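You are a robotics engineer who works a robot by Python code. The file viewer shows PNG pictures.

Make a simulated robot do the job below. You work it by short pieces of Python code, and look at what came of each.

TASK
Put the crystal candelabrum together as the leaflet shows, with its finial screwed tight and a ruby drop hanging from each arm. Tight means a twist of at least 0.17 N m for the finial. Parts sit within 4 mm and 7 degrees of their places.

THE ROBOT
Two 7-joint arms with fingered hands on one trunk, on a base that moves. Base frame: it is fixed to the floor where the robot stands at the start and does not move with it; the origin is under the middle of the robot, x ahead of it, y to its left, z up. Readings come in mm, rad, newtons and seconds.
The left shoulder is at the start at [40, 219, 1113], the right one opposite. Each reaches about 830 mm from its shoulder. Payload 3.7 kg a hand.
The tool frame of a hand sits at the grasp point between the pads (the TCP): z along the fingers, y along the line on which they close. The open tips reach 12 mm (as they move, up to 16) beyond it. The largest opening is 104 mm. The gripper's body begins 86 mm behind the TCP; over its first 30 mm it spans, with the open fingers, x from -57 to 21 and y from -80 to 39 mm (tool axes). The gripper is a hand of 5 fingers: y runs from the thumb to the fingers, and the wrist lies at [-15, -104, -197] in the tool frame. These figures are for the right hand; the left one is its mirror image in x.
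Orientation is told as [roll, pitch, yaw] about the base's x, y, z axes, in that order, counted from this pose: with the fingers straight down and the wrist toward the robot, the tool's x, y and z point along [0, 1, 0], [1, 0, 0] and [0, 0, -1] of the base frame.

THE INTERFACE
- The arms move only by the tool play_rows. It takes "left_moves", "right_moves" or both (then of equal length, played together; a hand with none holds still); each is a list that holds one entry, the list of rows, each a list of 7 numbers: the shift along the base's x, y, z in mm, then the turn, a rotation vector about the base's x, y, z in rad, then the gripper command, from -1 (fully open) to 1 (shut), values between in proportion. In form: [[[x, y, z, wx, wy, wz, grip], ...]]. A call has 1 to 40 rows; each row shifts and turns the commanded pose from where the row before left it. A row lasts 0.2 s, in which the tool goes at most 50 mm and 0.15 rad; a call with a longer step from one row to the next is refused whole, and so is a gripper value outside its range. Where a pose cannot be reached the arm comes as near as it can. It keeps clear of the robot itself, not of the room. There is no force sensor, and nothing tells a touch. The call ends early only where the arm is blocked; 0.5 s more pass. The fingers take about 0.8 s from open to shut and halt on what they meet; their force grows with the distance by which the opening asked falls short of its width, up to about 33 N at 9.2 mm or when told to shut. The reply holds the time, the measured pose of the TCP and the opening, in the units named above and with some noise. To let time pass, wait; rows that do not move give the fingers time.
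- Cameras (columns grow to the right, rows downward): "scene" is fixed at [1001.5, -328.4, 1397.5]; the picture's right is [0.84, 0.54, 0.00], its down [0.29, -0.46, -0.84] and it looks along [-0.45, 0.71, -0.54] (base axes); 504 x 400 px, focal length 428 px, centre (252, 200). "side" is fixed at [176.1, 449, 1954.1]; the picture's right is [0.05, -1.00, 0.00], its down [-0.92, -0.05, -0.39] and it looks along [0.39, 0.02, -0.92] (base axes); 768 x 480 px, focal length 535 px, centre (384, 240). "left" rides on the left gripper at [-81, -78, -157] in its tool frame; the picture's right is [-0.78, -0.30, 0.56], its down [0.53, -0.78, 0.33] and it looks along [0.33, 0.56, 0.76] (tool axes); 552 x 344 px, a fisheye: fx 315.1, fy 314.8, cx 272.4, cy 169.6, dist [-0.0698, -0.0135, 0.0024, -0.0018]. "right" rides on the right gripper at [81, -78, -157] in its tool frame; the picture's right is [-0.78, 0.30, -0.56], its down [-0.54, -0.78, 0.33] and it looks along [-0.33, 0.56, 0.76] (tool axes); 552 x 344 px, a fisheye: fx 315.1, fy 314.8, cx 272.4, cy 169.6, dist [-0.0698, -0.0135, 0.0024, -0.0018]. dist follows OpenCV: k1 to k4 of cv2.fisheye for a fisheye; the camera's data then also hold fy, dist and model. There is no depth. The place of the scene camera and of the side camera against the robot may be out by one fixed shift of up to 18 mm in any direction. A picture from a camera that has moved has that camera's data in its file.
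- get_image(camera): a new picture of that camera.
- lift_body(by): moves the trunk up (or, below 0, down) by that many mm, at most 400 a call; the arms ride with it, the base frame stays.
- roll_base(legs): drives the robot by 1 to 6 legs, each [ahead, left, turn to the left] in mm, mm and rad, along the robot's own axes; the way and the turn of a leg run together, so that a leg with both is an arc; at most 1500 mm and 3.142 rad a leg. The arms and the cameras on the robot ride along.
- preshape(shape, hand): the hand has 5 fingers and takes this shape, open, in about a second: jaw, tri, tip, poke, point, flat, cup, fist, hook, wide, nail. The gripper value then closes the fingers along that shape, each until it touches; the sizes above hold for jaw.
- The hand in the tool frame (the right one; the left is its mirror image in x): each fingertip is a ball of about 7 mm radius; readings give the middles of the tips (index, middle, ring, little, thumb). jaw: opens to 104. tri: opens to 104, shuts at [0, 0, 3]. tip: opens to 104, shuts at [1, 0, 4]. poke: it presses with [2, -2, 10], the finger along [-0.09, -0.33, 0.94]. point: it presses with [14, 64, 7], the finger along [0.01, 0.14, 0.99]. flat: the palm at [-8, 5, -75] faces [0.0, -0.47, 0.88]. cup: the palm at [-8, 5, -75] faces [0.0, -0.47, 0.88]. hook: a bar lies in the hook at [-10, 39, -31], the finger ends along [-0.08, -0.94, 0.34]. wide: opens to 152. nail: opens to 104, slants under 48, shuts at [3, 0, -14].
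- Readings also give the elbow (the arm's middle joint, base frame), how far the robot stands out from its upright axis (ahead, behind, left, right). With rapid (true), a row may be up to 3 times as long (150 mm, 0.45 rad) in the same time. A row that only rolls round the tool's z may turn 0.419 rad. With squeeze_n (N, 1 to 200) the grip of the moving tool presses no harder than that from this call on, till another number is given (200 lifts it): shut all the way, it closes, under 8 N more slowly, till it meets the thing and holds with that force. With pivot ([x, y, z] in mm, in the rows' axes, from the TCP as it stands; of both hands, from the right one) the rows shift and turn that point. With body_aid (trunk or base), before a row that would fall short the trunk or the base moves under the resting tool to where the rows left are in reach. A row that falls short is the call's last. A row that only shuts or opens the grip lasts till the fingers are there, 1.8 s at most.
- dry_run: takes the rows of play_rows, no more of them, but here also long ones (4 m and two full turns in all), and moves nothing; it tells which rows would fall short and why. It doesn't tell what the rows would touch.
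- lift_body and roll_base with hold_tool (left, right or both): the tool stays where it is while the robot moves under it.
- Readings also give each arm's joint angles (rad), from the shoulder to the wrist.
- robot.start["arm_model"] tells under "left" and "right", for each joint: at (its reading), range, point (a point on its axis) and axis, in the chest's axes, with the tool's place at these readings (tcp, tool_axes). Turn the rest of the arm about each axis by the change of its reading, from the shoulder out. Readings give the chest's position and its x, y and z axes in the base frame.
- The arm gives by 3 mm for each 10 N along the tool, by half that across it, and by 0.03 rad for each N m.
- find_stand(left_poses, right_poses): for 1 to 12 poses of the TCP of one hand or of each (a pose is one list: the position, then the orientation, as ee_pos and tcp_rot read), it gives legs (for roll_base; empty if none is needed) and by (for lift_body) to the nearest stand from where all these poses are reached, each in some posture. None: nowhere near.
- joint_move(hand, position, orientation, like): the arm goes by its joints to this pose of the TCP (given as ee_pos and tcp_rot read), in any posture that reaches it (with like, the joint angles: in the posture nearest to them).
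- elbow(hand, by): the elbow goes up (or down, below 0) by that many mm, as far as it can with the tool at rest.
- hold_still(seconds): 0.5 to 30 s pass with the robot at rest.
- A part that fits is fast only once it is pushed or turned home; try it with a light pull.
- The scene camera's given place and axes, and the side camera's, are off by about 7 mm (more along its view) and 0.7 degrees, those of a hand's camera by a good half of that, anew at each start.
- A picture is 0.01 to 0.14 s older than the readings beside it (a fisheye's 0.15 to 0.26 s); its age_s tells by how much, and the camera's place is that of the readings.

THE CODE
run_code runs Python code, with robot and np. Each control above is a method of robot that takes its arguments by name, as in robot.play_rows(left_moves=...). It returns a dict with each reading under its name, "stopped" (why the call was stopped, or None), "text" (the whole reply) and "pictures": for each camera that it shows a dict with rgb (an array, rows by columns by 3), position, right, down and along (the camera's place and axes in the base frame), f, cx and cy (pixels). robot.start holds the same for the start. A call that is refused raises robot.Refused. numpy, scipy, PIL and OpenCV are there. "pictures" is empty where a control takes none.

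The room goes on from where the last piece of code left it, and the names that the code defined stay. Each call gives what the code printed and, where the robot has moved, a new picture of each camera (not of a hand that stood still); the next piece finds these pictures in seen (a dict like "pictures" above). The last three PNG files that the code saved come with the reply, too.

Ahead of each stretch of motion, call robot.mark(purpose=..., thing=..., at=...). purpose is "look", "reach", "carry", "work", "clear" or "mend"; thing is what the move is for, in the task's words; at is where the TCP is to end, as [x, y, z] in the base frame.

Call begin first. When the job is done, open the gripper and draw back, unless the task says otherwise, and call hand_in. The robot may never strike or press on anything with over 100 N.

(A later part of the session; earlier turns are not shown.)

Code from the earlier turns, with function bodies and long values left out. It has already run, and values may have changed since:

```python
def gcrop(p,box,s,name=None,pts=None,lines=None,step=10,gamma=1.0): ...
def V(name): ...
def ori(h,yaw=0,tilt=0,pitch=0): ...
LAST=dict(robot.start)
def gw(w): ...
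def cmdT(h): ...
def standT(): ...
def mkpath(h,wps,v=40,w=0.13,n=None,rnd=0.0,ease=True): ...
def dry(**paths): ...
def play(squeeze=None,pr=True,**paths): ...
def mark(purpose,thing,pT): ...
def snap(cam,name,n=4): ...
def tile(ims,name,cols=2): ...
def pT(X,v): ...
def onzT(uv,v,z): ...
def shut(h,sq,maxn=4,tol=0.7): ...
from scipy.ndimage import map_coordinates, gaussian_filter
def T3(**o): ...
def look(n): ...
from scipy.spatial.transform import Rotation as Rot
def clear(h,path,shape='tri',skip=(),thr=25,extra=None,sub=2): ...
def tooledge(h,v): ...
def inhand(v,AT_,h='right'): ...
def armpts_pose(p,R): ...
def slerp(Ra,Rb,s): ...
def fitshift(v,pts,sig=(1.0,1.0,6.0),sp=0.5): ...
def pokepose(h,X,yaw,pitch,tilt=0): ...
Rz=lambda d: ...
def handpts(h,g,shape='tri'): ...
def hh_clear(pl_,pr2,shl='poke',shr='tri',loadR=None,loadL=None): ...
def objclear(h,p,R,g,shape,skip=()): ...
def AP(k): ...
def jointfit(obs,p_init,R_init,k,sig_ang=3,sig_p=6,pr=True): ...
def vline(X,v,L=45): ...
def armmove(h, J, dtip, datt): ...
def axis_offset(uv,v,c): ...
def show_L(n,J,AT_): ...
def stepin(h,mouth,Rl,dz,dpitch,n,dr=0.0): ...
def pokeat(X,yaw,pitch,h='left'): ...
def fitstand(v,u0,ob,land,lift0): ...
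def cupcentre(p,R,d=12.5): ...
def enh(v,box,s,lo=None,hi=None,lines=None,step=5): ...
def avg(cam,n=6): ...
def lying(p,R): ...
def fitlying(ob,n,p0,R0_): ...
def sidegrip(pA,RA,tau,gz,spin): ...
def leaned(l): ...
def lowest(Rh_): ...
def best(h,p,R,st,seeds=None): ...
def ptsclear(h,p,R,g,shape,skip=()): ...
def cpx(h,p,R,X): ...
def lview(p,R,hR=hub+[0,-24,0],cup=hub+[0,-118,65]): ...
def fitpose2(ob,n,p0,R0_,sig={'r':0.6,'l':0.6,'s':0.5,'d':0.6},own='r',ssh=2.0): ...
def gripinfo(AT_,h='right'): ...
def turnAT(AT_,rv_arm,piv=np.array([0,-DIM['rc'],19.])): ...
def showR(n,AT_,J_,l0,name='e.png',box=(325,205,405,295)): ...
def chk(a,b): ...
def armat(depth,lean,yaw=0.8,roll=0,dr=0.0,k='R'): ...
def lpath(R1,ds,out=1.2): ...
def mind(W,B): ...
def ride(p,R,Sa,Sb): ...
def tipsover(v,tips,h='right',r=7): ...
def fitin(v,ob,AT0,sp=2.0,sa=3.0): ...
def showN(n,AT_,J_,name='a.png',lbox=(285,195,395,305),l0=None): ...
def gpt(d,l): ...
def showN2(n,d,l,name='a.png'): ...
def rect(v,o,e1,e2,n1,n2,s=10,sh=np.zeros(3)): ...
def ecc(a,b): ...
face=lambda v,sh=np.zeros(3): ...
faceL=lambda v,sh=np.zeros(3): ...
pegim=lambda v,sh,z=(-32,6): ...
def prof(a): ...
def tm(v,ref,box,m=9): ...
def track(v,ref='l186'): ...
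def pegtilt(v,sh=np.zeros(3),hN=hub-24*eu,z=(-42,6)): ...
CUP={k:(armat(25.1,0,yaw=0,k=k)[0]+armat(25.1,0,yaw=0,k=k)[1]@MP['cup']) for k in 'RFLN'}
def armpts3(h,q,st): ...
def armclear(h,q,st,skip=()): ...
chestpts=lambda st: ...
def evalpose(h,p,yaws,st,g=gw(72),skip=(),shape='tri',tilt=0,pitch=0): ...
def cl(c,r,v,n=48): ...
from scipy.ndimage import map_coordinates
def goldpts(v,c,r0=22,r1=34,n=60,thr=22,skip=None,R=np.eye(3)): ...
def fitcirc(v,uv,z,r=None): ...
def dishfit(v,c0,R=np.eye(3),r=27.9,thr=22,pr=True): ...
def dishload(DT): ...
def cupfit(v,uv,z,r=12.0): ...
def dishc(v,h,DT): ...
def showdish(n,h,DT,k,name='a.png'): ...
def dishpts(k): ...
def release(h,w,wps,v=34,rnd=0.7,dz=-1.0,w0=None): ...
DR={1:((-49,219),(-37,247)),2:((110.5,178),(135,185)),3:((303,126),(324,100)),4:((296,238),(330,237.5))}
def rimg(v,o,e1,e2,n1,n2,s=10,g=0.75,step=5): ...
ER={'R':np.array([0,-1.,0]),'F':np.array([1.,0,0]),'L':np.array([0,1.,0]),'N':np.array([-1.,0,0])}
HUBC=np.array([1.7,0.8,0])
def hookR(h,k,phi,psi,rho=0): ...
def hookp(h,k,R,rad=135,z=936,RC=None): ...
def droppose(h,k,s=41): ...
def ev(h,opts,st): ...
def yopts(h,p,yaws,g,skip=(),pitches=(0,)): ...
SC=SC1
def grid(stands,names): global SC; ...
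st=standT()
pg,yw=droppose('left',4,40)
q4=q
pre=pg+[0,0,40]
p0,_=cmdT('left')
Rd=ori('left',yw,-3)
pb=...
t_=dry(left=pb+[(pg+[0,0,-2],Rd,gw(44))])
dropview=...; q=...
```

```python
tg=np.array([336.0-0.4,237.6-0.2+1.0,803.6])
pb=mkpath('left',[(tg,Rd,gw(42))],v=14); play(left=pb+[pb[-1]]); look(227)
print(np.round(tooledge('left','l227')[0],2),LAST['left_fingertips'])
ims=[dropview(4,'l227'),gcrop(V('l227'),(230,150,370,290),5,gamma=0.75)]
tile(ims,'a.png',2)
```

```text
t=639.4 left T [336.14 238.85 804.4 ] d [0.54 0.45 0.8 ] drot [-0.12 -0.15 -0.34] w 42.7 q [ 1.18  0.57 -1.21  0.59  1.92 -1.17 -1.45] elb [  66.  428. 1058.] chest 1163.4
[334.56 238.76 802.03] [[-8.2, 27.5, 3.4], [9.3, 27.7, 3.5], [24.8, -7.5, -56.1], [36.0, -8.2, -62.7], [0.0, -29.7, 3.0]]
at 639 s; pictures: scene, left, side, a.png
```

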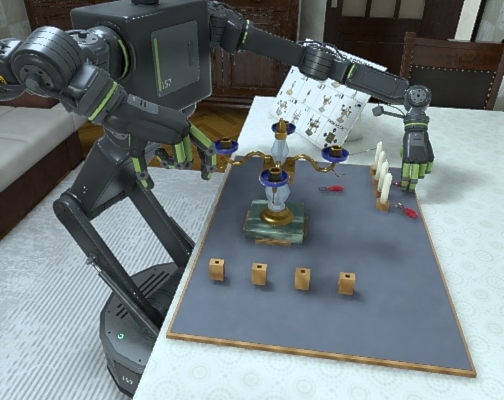

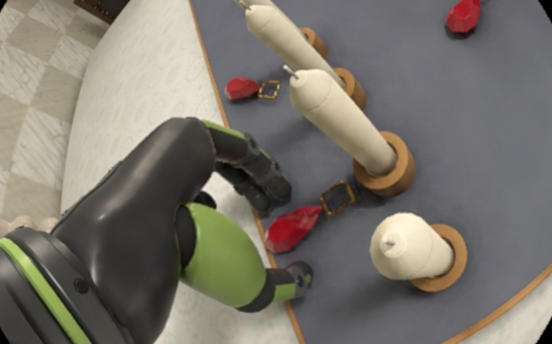

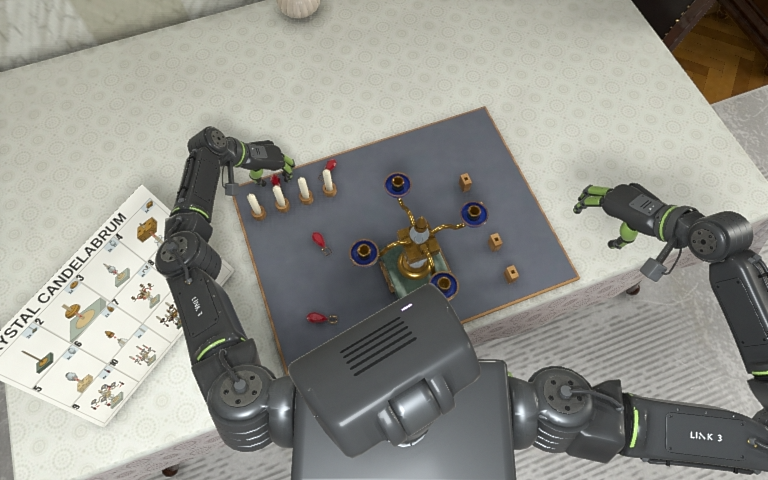

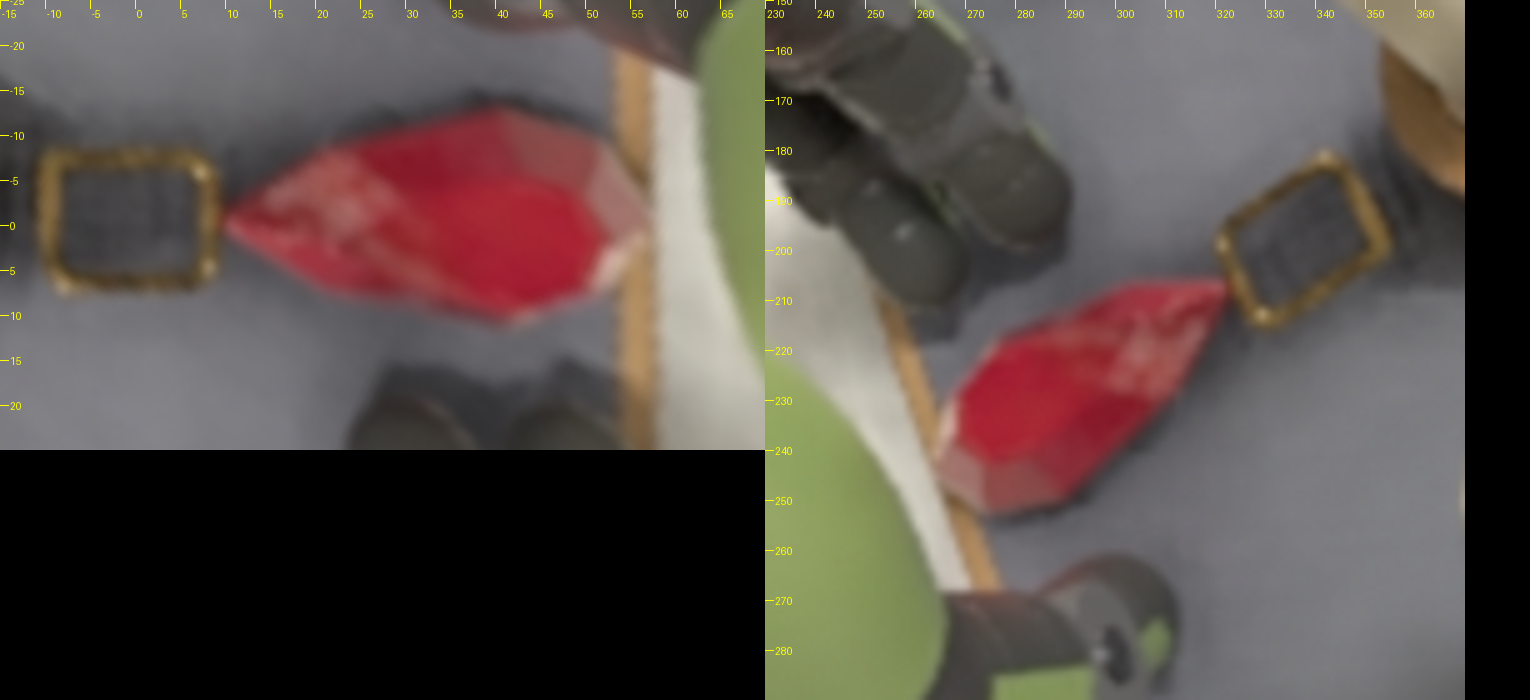

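```python
tg=np.array([335.6,238.2,801.4])
play(left=[(tg,Rd,gw(42))]); shut('left',8,maxn=5)
mark('carry','first ruby drop',(165,10,900))
pb=mkpath('left',[(tg+[0,0,24],Rd,1)],v=8); play(left=pb+[pb[-1]]); look(228)
print(np.round(tooledge('left','l228')[0],2),LAST['left_fingertips'])
ims=[gcrop(V('l227'),(230,150,370,290),5,gamma=0.75),gcrop(V('l228'),(230,150,370,290),5,gamma=0.75)]
q=np.array(pT(tg+[0,0,15],'s228')); ims.append(gcrop(V('s228'),(int(q[0])-30,int(q[1])-25,int(q[0])+30,int(q[1])+25),11,gamma=0.7))
tile(ims,'a.png',2)
```

```text
t=639.9 left T [336.24 238.59 804.1 ] d [0.64 0.39 2.7 ] drot [-0.35 -0.26 -0.11] w 42.7 q [ 1.18  0.57 -1.21  0.58  1.92 -1.17 -1.46] elb [  67.  425. 1057.] chest 1163.5
widths [25.6, 16.3, 16.6] [[-8.2, 14.1, 4.5], [9.1, 13.4, 4.4], [25.6, -7.0, -59.4], [35.9, -8.6, -65.9], [-0.2, -17.9, 3.4]]
t=642.1 left T [335.2  236.31 803.2 ] d [-0.4  -1.89  1.8 ] drot [-0.12 -0.09 -0.16] w 16.6 q [ 1.18  0.57 -1.21  0.58  1.92 -1.17 -1.45] elb [  65.  424. 1056.] chest 1163.5
t=643.6 left T [337.38 237.95 823.7 ] d [ 1.78 -0.25 -1.7 ] drot [ 0.34 -0.16 -0.28] w 13.0 q [ 1.22  0.61 -1.28  0.66  1.96 -1.16 -1.39] elb [  67.  436. 1068.] chest 1164.4
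[336.28 237.65 822.7 ] [[-8.7, 10.3, 2.5], [9.1, 10.3, 4.0], [24.9, -3.3, -65.4], [36.7, -6.1, -70.5], [-1.0, -14.8, 2.0]]
at 644 s; pictures: scene, left, side, a.png
```

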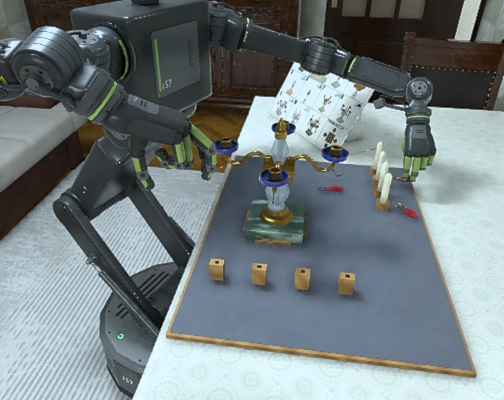

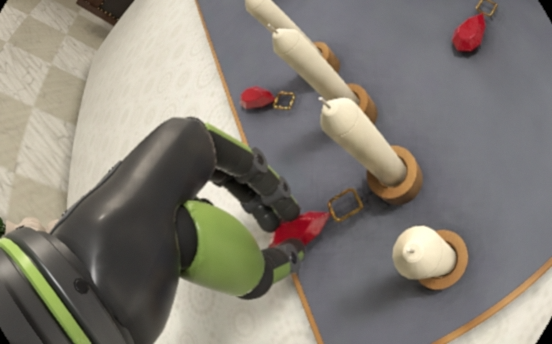

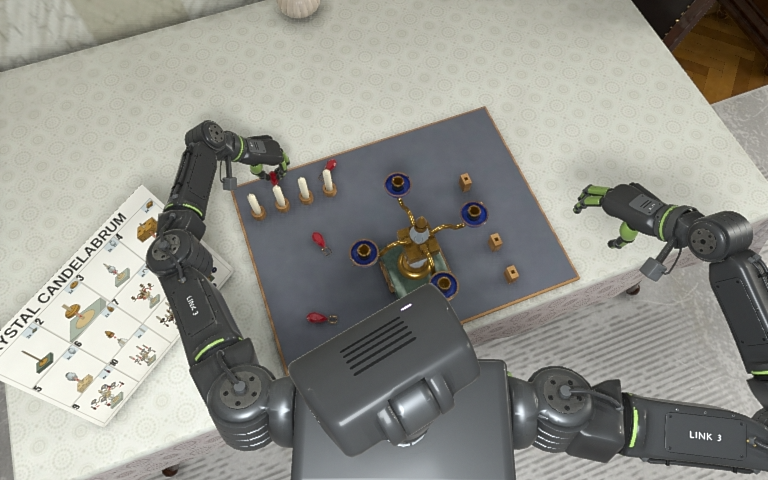

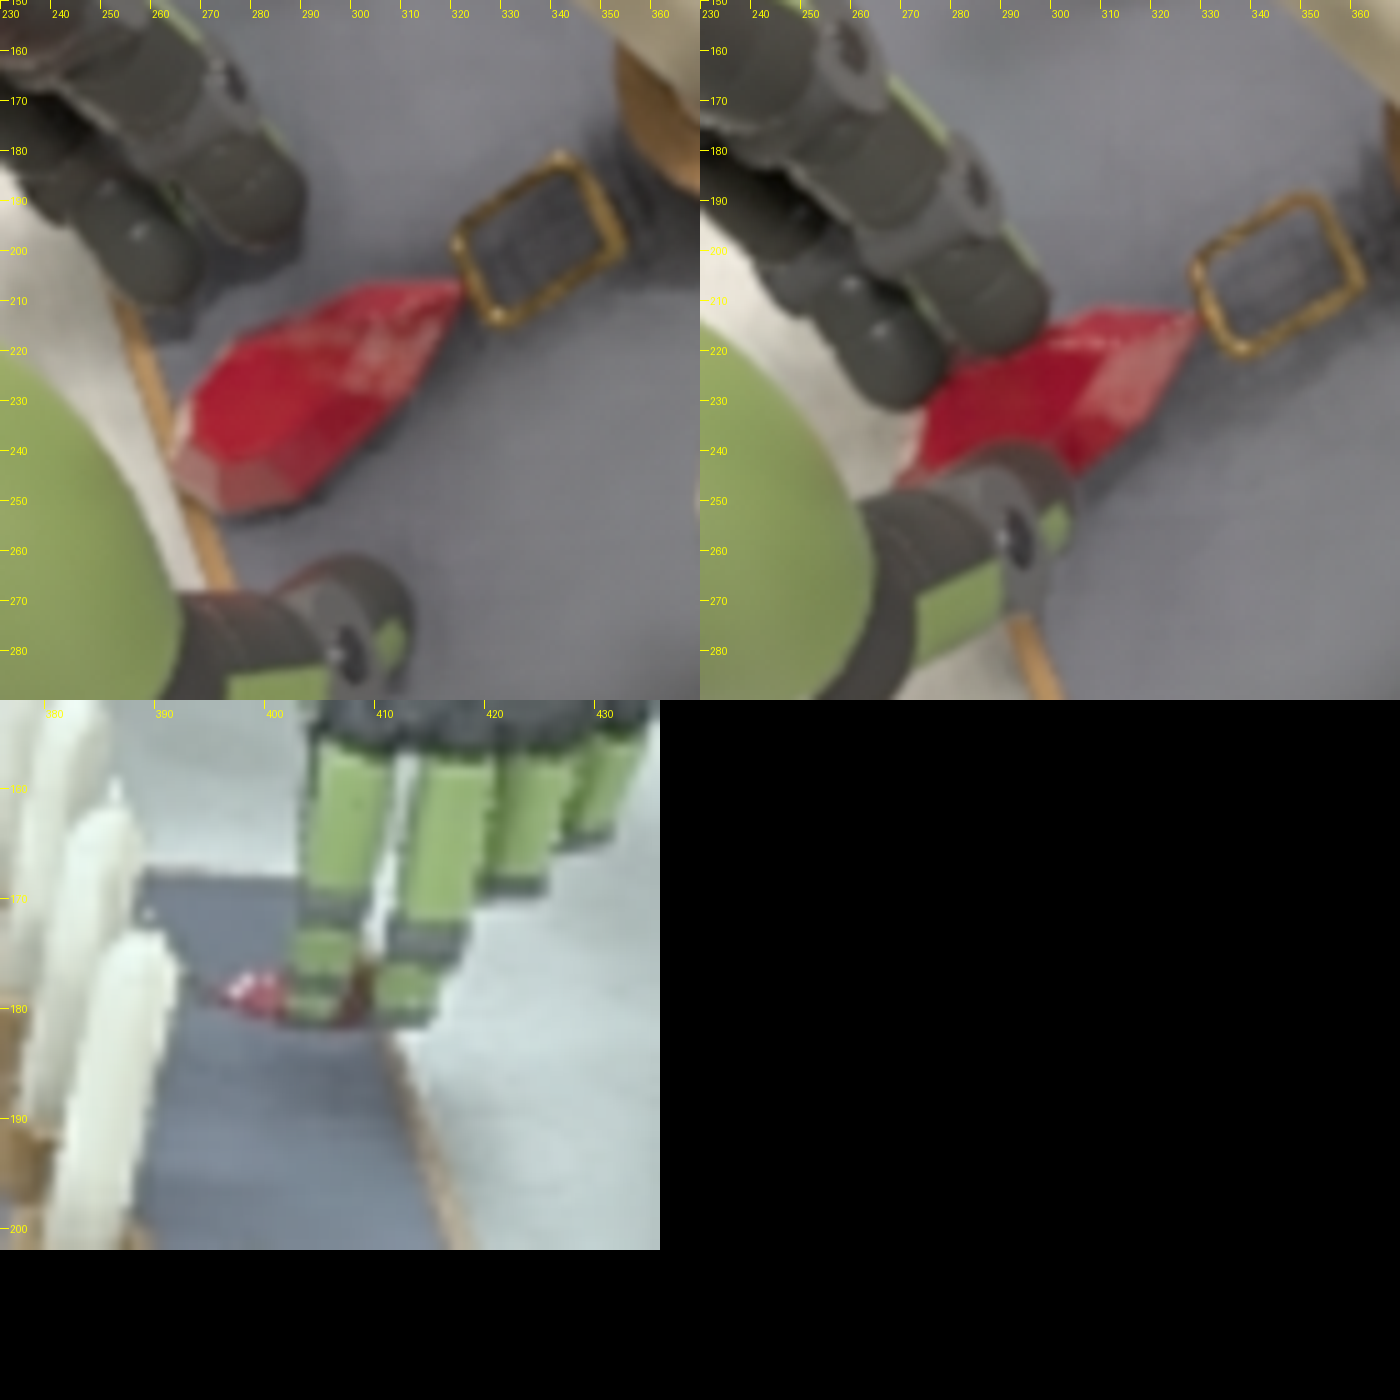

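```python
def ringpts(n=14):
    t=np.linspace(-1,1,n); return np.r_[np.c_[np.full(n,-9.),t*6],np.c_[t*8,np.full(n,7.)],np.c_[np.full(n,9.),-t*6],np.c_[-t*8,np.full(n,-7.)]]
GIRD=np.array([(10.5,0),(22,8),(42,12),(53,8.5),(58.5,0),(53,-8.5),(42,-12),(22,-8),(10.5,0)],float)
TABLE=np.array([(27,0),(32,5),(42,7.5),(50,5),(54,0),(50,-5),(42,-7.5),(32,-5),(27,0)],float)
RING=np.array([(-9,-7),(-9,7),(9,7),(9,-7),(-9,-7)],float)
def dlines(c,Rm,v,tab=7):
    f=lambda Q,z:np.array(pT(c+np.c_[Q,np.full(len(Q),z)]@Rm.T,v))
    return [f(RING,0),f(GIRD,0),f(TABLE,tab)]
def goldmap(v,sig=0.7):
    a=np.asarray(V(v)['rgb'],float); g=np.minimum(a[...,0],a[...,1]*1.35)-a[...,2]; return gaussian_filter(g,sig)
from scipy.ndimage import gaussian_filter
from scipy.optimize import minimize
def ringfit(v,c0,R0_,free=(0,1,2,3,4,5),wz=0.0):
    P=np.c_[ringpts(),np.zeros(56)]; x=np.zeros(6); fr=list(free)
    for sig in (2.0,0.8):
        g=goldmap(v,sig)
        def f(y):
            x_=x.copy(); x_[fr]=y; Rm=R0_@Rot.from_rotvec(np.radians(x_[3:]*4)).as_matrix(); uv=np.array(pT(c0+x_[:3]+P@Rm.T,v))
            return -np.minimum(map_coordinates(g,[uv[:,1]-0.5,uv[:,0]-0.5],order=1),80).mean()
        use=fr if sig<1 else [i for i in fr if i in (0,1,5)]
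        fr_=fr; fr=use; s=minimize(f,x[fr],method='Powell',options=dict(xtol=0.02,ftol=1e-4)); x[fr]=s.x; fr=fr_
    return c0+x[:3],R0_@Rot.from_rotvec(np.radians(x[3:]*4)).as_matrix(),-s.fun,x[3:]*4
a_=np.array([1,-0.0147,0]); Rm0=np.c_[a_,np.cross([0,0,1],a_),[0,0,1]]
ims=[]
for v,cs in (('l227',[(0,0)]),('l228',[(0,0),(-45,0),(45,0)])):
    tp,tR=tooledge('left',v)
    for ro,_ in cs:
        c0=onzT((337,197.5) if v=='l227' else (345,205),v,tp[2]-7)
        c,Rm,sc,rv=ringfit(v,c0,Rm0@Rot.from_euler('x',np.radians(ro)).as_matrix())
        print(v,ro,'in tool',np.round(tR.T@(c-tp),1),'score',round(sc,1),'rot',np.round(np.degrees(Rot.from_matrix(Rm0.T@Rm).as_rotvec()),1))
        ims.append(gcrop(V(v),(255,165,375,265),6,gamma=0.7,lines=dlines(c,Rm,v)))
tile(ims,'a.png',2)
q=np.array(pT([320,238,815],'d228')); gcrop(V('d228'),(int(q[0])-25,int(q[1])-25,int(q[0])+25,int(q[1])+25),14,'b.png',gamma=0.7)
```

```text
l227 0 in tool [-37.7   4.3  10.5] score 40.2 rot [ 0.1 -3.6  1.9]
l228 0 in tool [-39.6  -0.8  14.2] score 46.2 rot [-2.4 -3.7 -2.6]
l228 -45 in tool [-40.9  -3.2   9.2] score 45.6 rot [-45.3 -31.2  -3.1]
l228 45 in tool [-41.   -6.6   8.7] score 37.9 rot [ 44.7 -15.6   7.5]
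at 644 s; pictures: a.png, b.png
```

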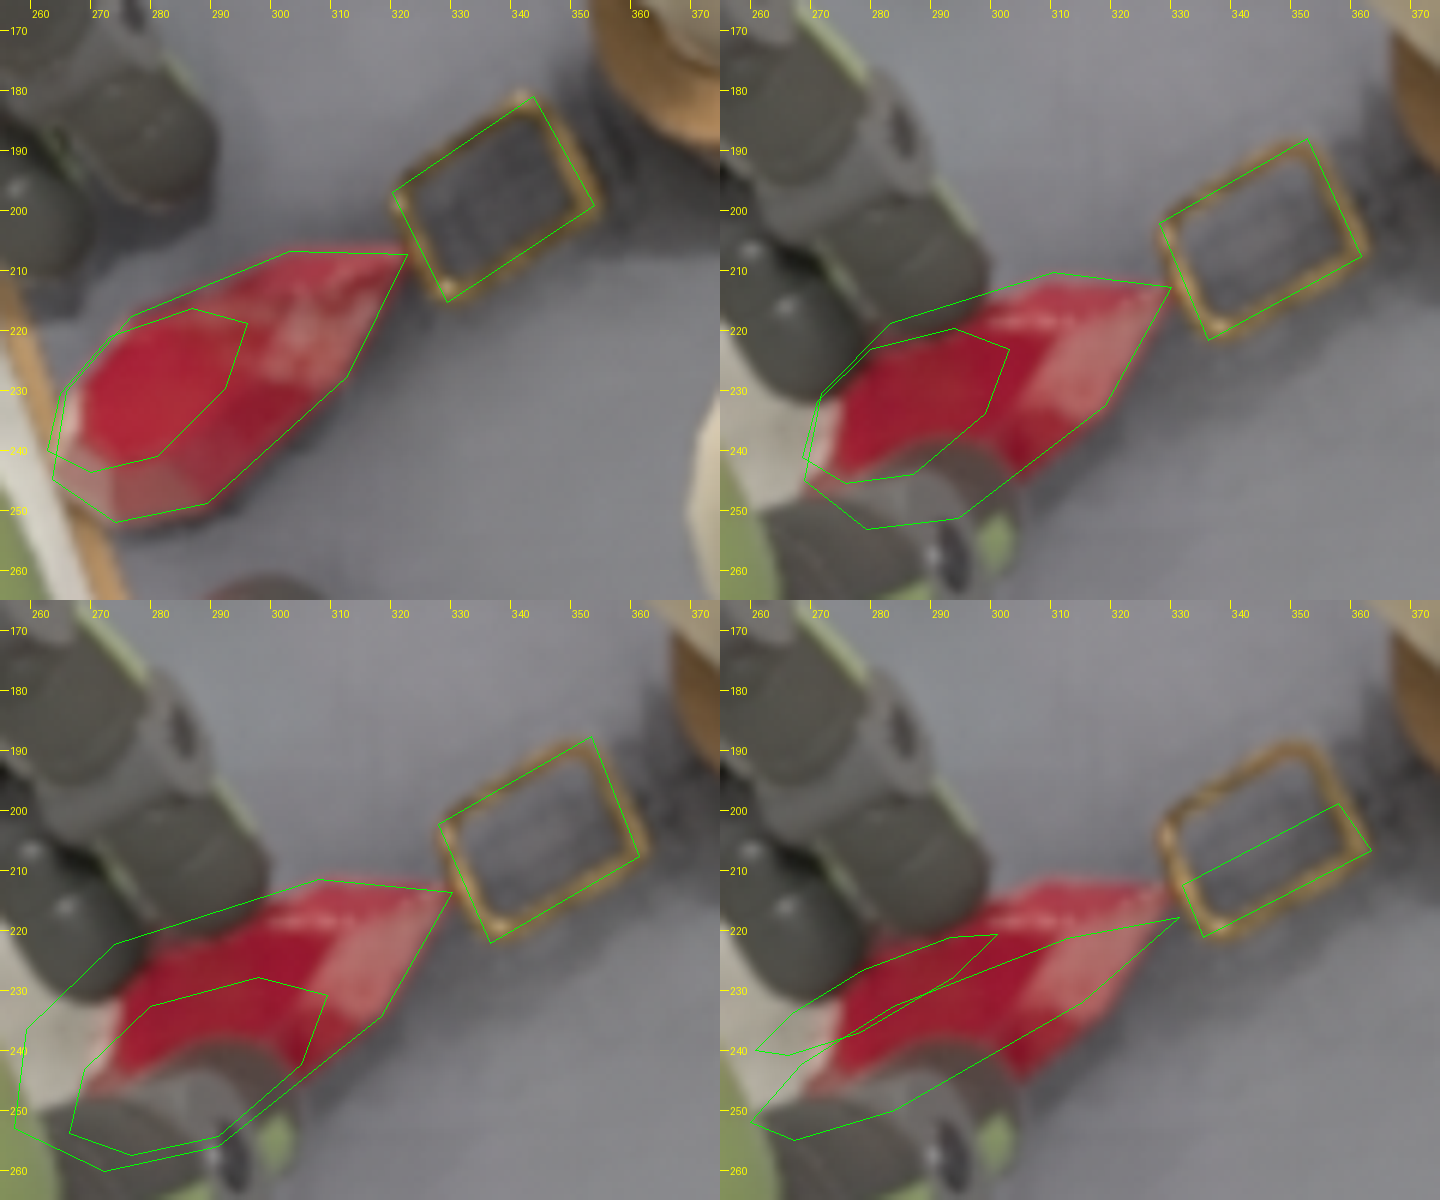

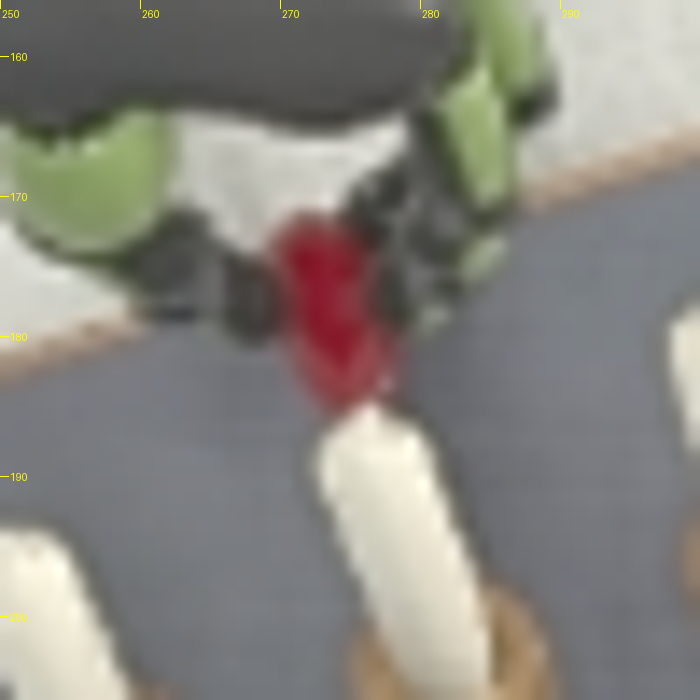

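```python
r=robot.hold_still(seconds=1.0); LAST.update(r); print(LAST['left_grip_width'],LAST['left_fingertips']); snap('left','l229')
tp,tR=tooledge('left','l229'); c,Rm,sc,rv=ringfit('l229',onzT((345,205),'l229',tp[2]-12),Rm0); print(np.round(tR.T@(c-tp),1),round(sc,1),np.round(rv,1))
tile([gcrop(V(v),(255,165,375,265),6,gamma=0.7) for v in ('l228','l229')],'a.png',2)
```

```text
13.0 [[-8.7, 10.3, 2.5], [9.1, 10.3, 4.0], [25.7, -4.3, -65.0], [36.7, -5.6, -70.7], [-1.0, -14.8, 2.0]]
[-40.   -2.2   9.9] 48.2 [-0.1 -0.2 -2.9]
at 645 s; pictures: scene, side, a.png
```

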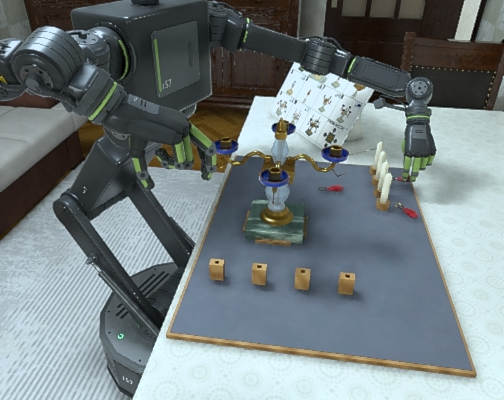

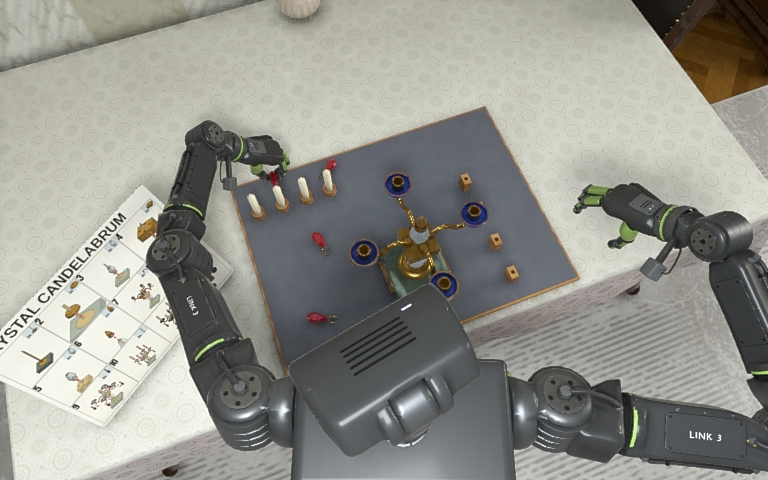

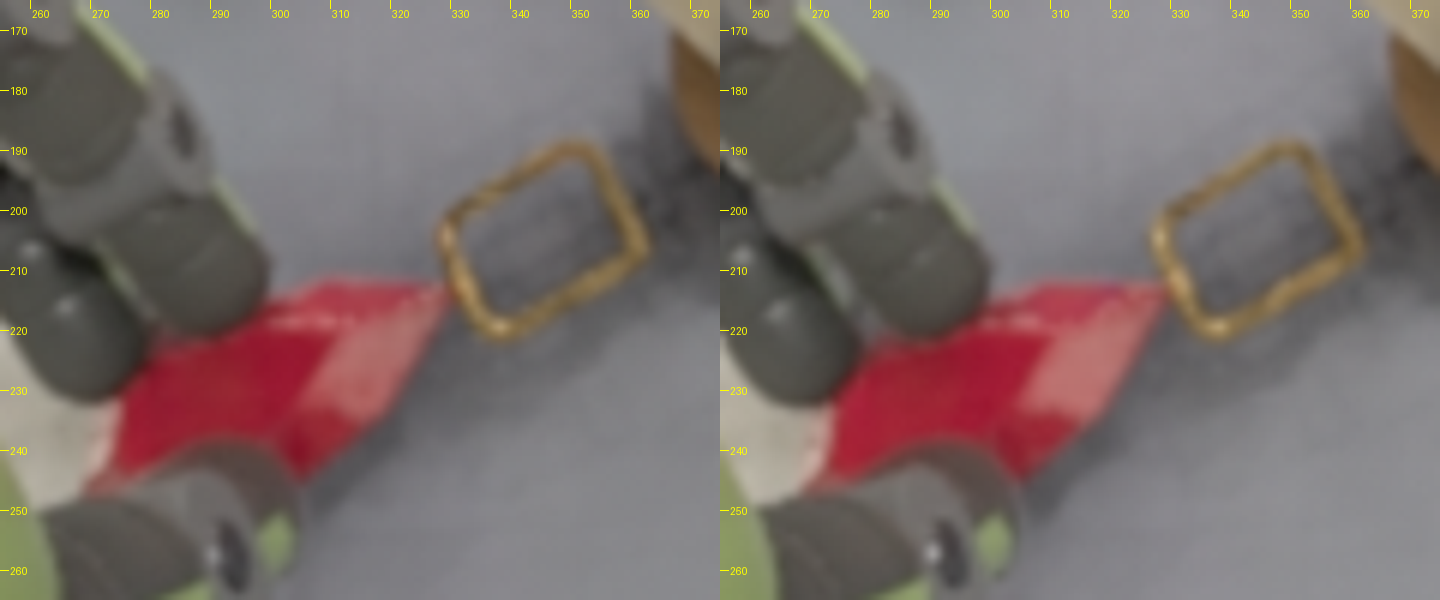

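```python
def dropintool(h,v,c,Rm):
    tp,tR=tooledge(h,v); return tR.T@(c-tp),tR.T@Rm
RC,RQ=dropintool('left','l229',c,Rm); print(np.round(RC,1),np.round(RQ,2))
def dropload(RC,RQ):
    P=np.array([(-6,-4,4),(-6,4,4),(5,-4,4),(5,4,4),(16,0,5),(24,0,8),(33,0,10),(42,0,12),(51,0,8)],float)
    return np.c_[RC+np.c_[P[:,:2],np.zeros(len(P))]@RQ.T,P[:,2]]
def ringR(k,phi,psi,rho=0):
    "drop frame: x ring->tail, z = top face normal"
    e=ER[k]; z=np.array([0,0,1.]); f=np.radians(phi); n=e*np.cos(f)+z*np.sin(f); a=e*np.sin(f)-z*np.cos(f)
    return Rz(psi)@np.c_[a,np.cross(n,a),n]@Rot.from_euler('z',np.radians(rho)).as_matrix()
def HT(k): return HUBC+ER[k]*144.7+[0,0,943.4]
def HB(k): return HUBC+ER[k]*128.5+[0,0,933.8]
def HW(k): w=HT(k)-HB(k); return w/np.linalg.norm(w)
Rh=ringR('F',45,20)@RQ.T; app=HT('F')+20*HW('F')-Rh@RC; print(np.round(app,1))
p0,_=cmdT('left')
wps=[(p0+[0,0,110],None,1),((310,150,975),slerp(Rd,Rh,0.45),1),(app+[35,12,22],Rh,1),(app,Rh,1)]
pb=mkpath('left',wps,v=24,w=0.1,rnd=1.0); clear('left',pb,extra=dropload(RC,RQ),thr=45); t_=dry(left=pb); print(t_)
q=LAST['left_joint angles']
for i in range(0,len(pb),3):
    sc,q=best('left',pb[i][0],pb[i][1],standT(),seeds=[q])[0]; print(i,sc,q,armclear('left',q,standT()))
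```

```text
[-40.   -2.2   9.9] [[ 1.    0.05  0.05]
 [ 0.05 -1.   -0.01]
 [ 0.05  0.01 -1.  ]]
[197.9  12.8 934.1]
left 19 rows; close: {'mat': (15.0, 'load', 1), 'armF': (11.6, 'load', 19), 'candle0': (41.4, 'load', 1), 'candle1': (8.8, 'load', 1), 'candle2': (42.7, 'load', 1), 'dishF': (21.7, 'load', 19)}
every row is in reach
left fingertips at the last pose, as now bent (base frame): [[796.0, 489.0, 936.0], [805.0, 498.0, 924.0], [836.0, 549.0, 964.0], [843.0, 560.0, 961.0], [783.0, 510.0, 933.0]]
0 0.66 [ 1.12  0.59 -0.91  0.7   1.65 -1.29 -1.34] ((44, 'leaflet'), [62.0, 431.0, 1050.0])
3 0.6 [ 1.18  0.62 -0.82  0.81  1.57 -1.41 -1.21] ((62, 'leaflet'), [67.0, 439.0, 1069.0])
6 0.49 [ 1.29  0.55 -0.8   0.74  1.56 -1.52 -1.06] ((95, 'leaflet'), [78.0, 414.0, 1094.0])
9 0.41 [ 1.38  0.38 -0.75  0.52  1.54 -1.59 -0.86] ((140, 'leaflet'), [84.0, 359.0, 1115.0])
12 0.43 [ 1.33  0.28 -0.7   0.52  1.55 -1.58 -0.62] ((159, 'candle2'), [79.0, 329.0, 1099.0])
15 0.49 [ 1.24  0.23 -0.68  0.62  1.59 -1.52 -0.37] ((126, 'candle3'), [71.0, 316.0, 1071.0])
18 0.58 [ 1.12  0.27 -0.73  0.85  1.63 -1.43 -0.22] ((93, 'candle3'), [61.0, 333.0, 1036.0])
at 645 s; pictures: scene, side
```

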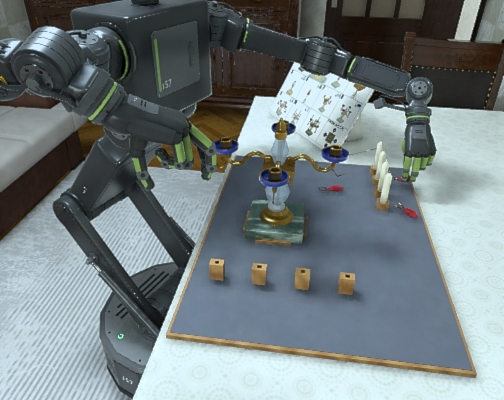

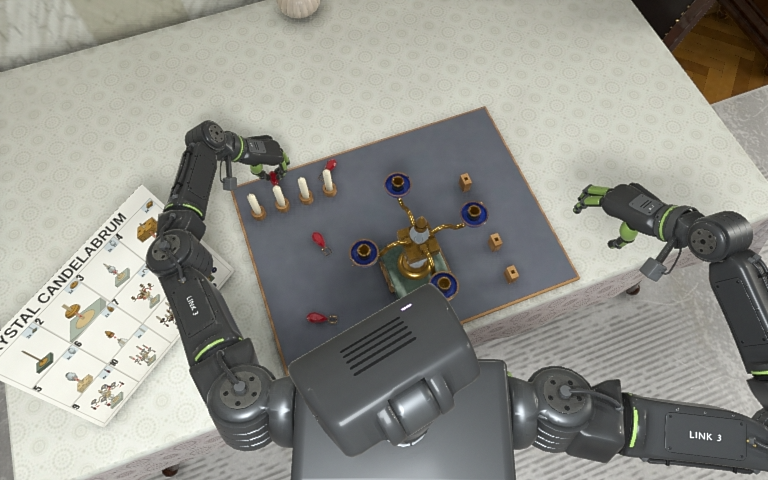

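```python
def hookline(k,v,sh=np.zeros(3)):
    return np.array(pT(np.array([HUBC+ER[k]*113.5+[0,0,951.5],HB(k),HT(k)])+sh,v))
def showhook(n,h,k,RC,RQ,name='a.png',sh=np.zeros(3),fit=True):
    v=h[0]+str(n); tp,tR=tooledge(h,v); c=tp+tR@RC; Rm=tR@RQ
    if fit:
        c2,Rm2,sc,rv=ringfit(v,c,Rm,free=(0,1,5)); print('ring px',np.round(pT(c,v),1),'fit',np.round(pT(c2,v),1),'score',round(sc,1),'rot',np.round(rv,1))
    d=HT(k)+sh-c; print('tip in ring frame',np.round(Rm.T@d,1),'wire dir',np.round(Rm.T@HW(k),2),'w',LAST[h+'_grip_width'])
    q=np.array(pT(c,v)); box=(int(q[0])-45,int(q[1])-45,int(q[0])+45,int(q[1])+45)
    ims=[gcrop(V(v),box,8,gamma=0.7,step=5),gcrop(V(v),box,8,gamma=0.7,step=5,lines=dlines(c,Rm,v)[:2]+[hookline(k,v,sh)])]
    for w_ in ('s','d'):
        w_=w_+str(n); q=np.array(pT(HT(k),w_)); ims.append(gcrop(V(w_),(int(q[0])-24,int(q[1])-20,int(q[0])+24,int(q[1])+20),15,gamma=0.7,step=5,pts=np.r_[hookline(k,w_),dlines(c,Rm,w_)[0][:4]]))
    tile(ims,name,2); return c,Rm
play(left=pb+[pb[-1]]); look(230); c,Rm=showhook(230,'left','F',RC,RQ)
```

```text
t=648.7 left T [199.15  12.43 934.5 ] d [ 1.28 -0.38  0.41] drot [-0.1   0.23 -0.24] w 12.9 q [ 1.29  0.36 -1.25  0.82  2.1  -1.23 -0.3 ] elb [  76.  356. 1079.] chest 1162.4
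ring px [343.7 204.9] fit [343.6 205.9] score 48.7 rot [0.  0.  0.4]
tip in ring frame [ -6.3   5.6 -17.2] wire dir [ 0.21 -0.29  0.93] w 12.9
at 649 s; pictures: scene, left, side, a.png
```

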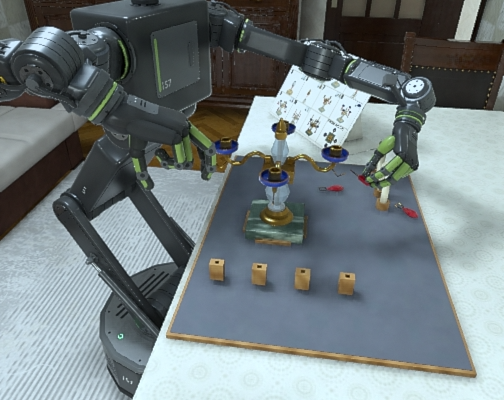

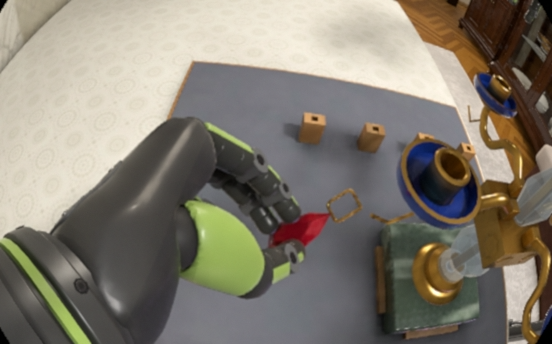

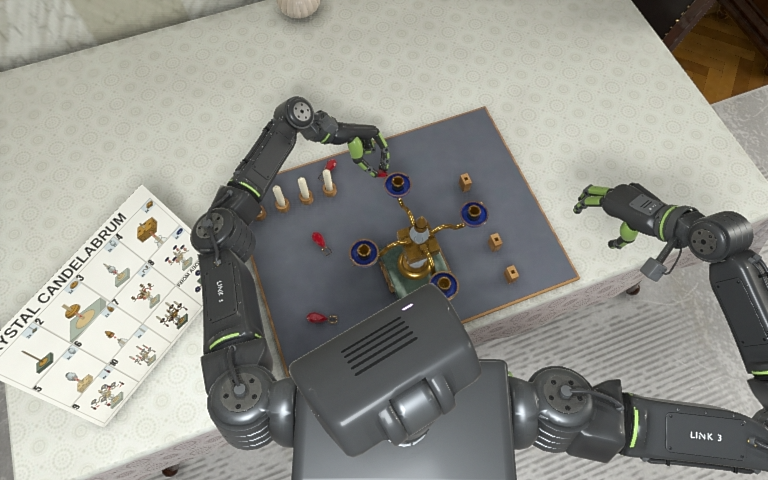

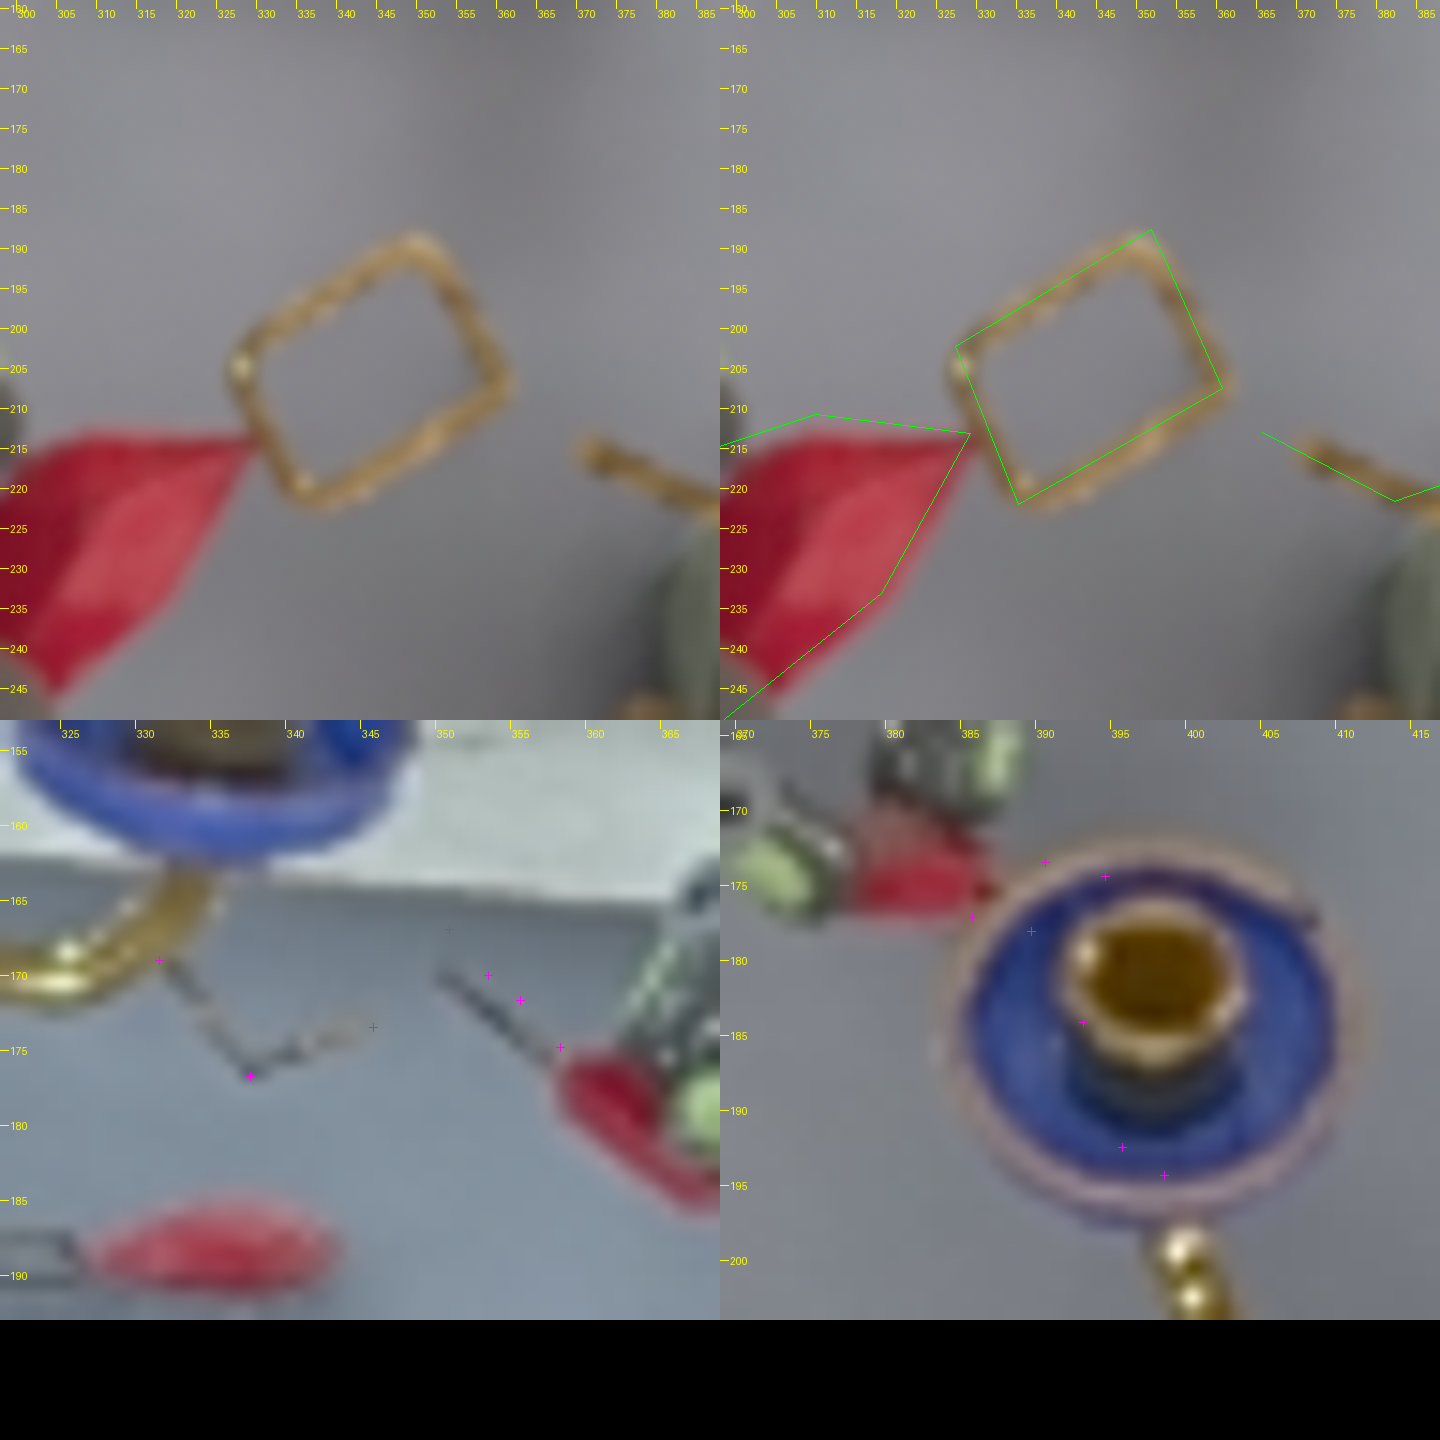

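```python
rg=T3(l230=(343.6,205.9),s230=(353.8,172.7)); tip=T3(l230=(371,215.3),s230=(345.3,173.3)); bt=T3(l230=(386.3,221.8),s230=(337.8,176.6))
tp,tR=tooledge('left','l230'); print(np.round(c,1),HT('F'),HB('F'))
gcrop(V('l230'),(355,195,425,240),14,'a.png',gamma=0.7,step=5)
```

```text
[163.9   1.1 951.1] [146.4   0.8 943.4] [130.2   0.8 933.8]
at 649 s; pictures: a.png
```

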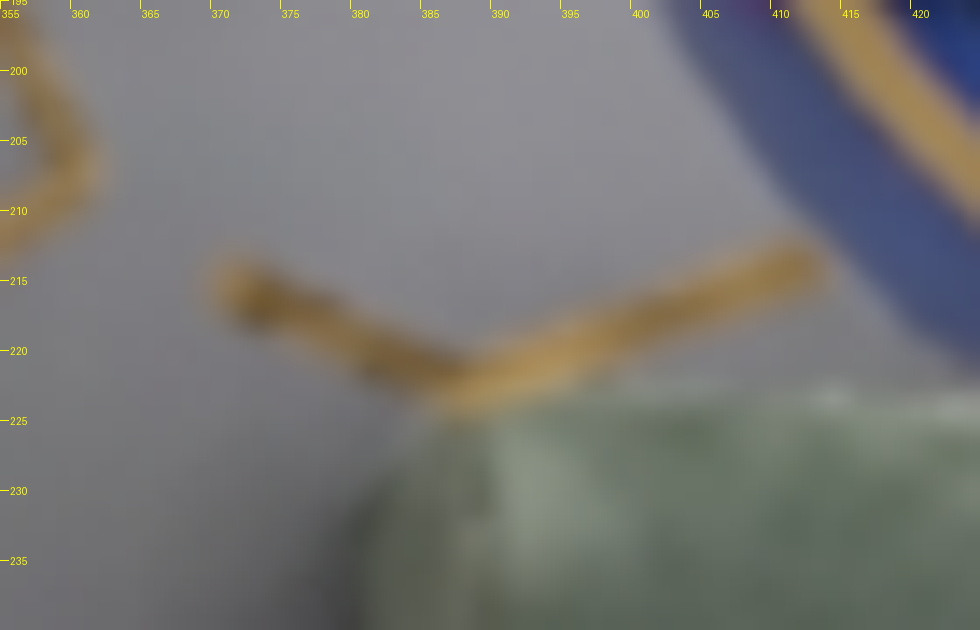

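```python
rg=T3(l230=(343.6,205.9),s230=(353.8,172.7)); tip=T3(l230=(371.3,215.4),s230=(345.3,173.3)); bt=T3(l230=(388,222.6),s230=(337.8,176.6))
print(rg,tip,bt); d=rg[0]-tip[0]; print('ring-tip',d,'along',d@HW('F'),'perp',np.round(d-(d@HW('F'))*HW('F'),1)); print('ring in tool',np.round(tR.T@(rg[0]-tp),1), 'tip-bt',tip[0]-bt[0])
```

```text
(array([162.6,  -0.4, 947.4]), [[0.1, 0.0], [0.0, 0.0]]) (array([144. ,   2.1, 943.5]), [[-1.9, -0.3], [-0.5, -0.3]]) (array([128.5,   1.5, 934.8]), [[-2.8, -0.4], [-0.8, -0.5]])
ring-tip [18.6 -2.5  3.9] along 17.98965184777237 perp [ 3.1 -2.5 -5.3]
ring in tool [-38.8  -1.1  13.8] tip-bt [15.5  0.6  8.7]
at 649 s; pictures: none, as the robot has not moved
```

```python
RC=np.array([-38.9,-1.1,13.8])
p0,_=cmdT('left'); pb=mkpath('left',[(p0+[-13,2.4,-0.2],Rh,1)],n=4); play(left=pb+[pb[-1]]); look(231); c,Rm=showhook(231,'left','F',RC,RQ,sh=np.array([-2.8,1.0,0]))
```

```text
t=649.8 left T [186.46  15.71 933.4 ] d [ 1.59  0.5  -0.49] drot [-0.19  0.   -0.24] w 12.9 q [ 1.27  0.41 -1.25  0.94  2.09 -1.19 -0.25] elb [  77.  372. 1073.] chest 1162.4
ring px [343.9 205.8] fit [343.7 205.8] score 46.2 rot [0.  0.  3.3]
tip in ring frame [-0.4  1.2 -6.4] wire dir [ 0.21 -0.29  0.93] w 12.9
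at 650 s; pictures: scene, left, side, a.png
```

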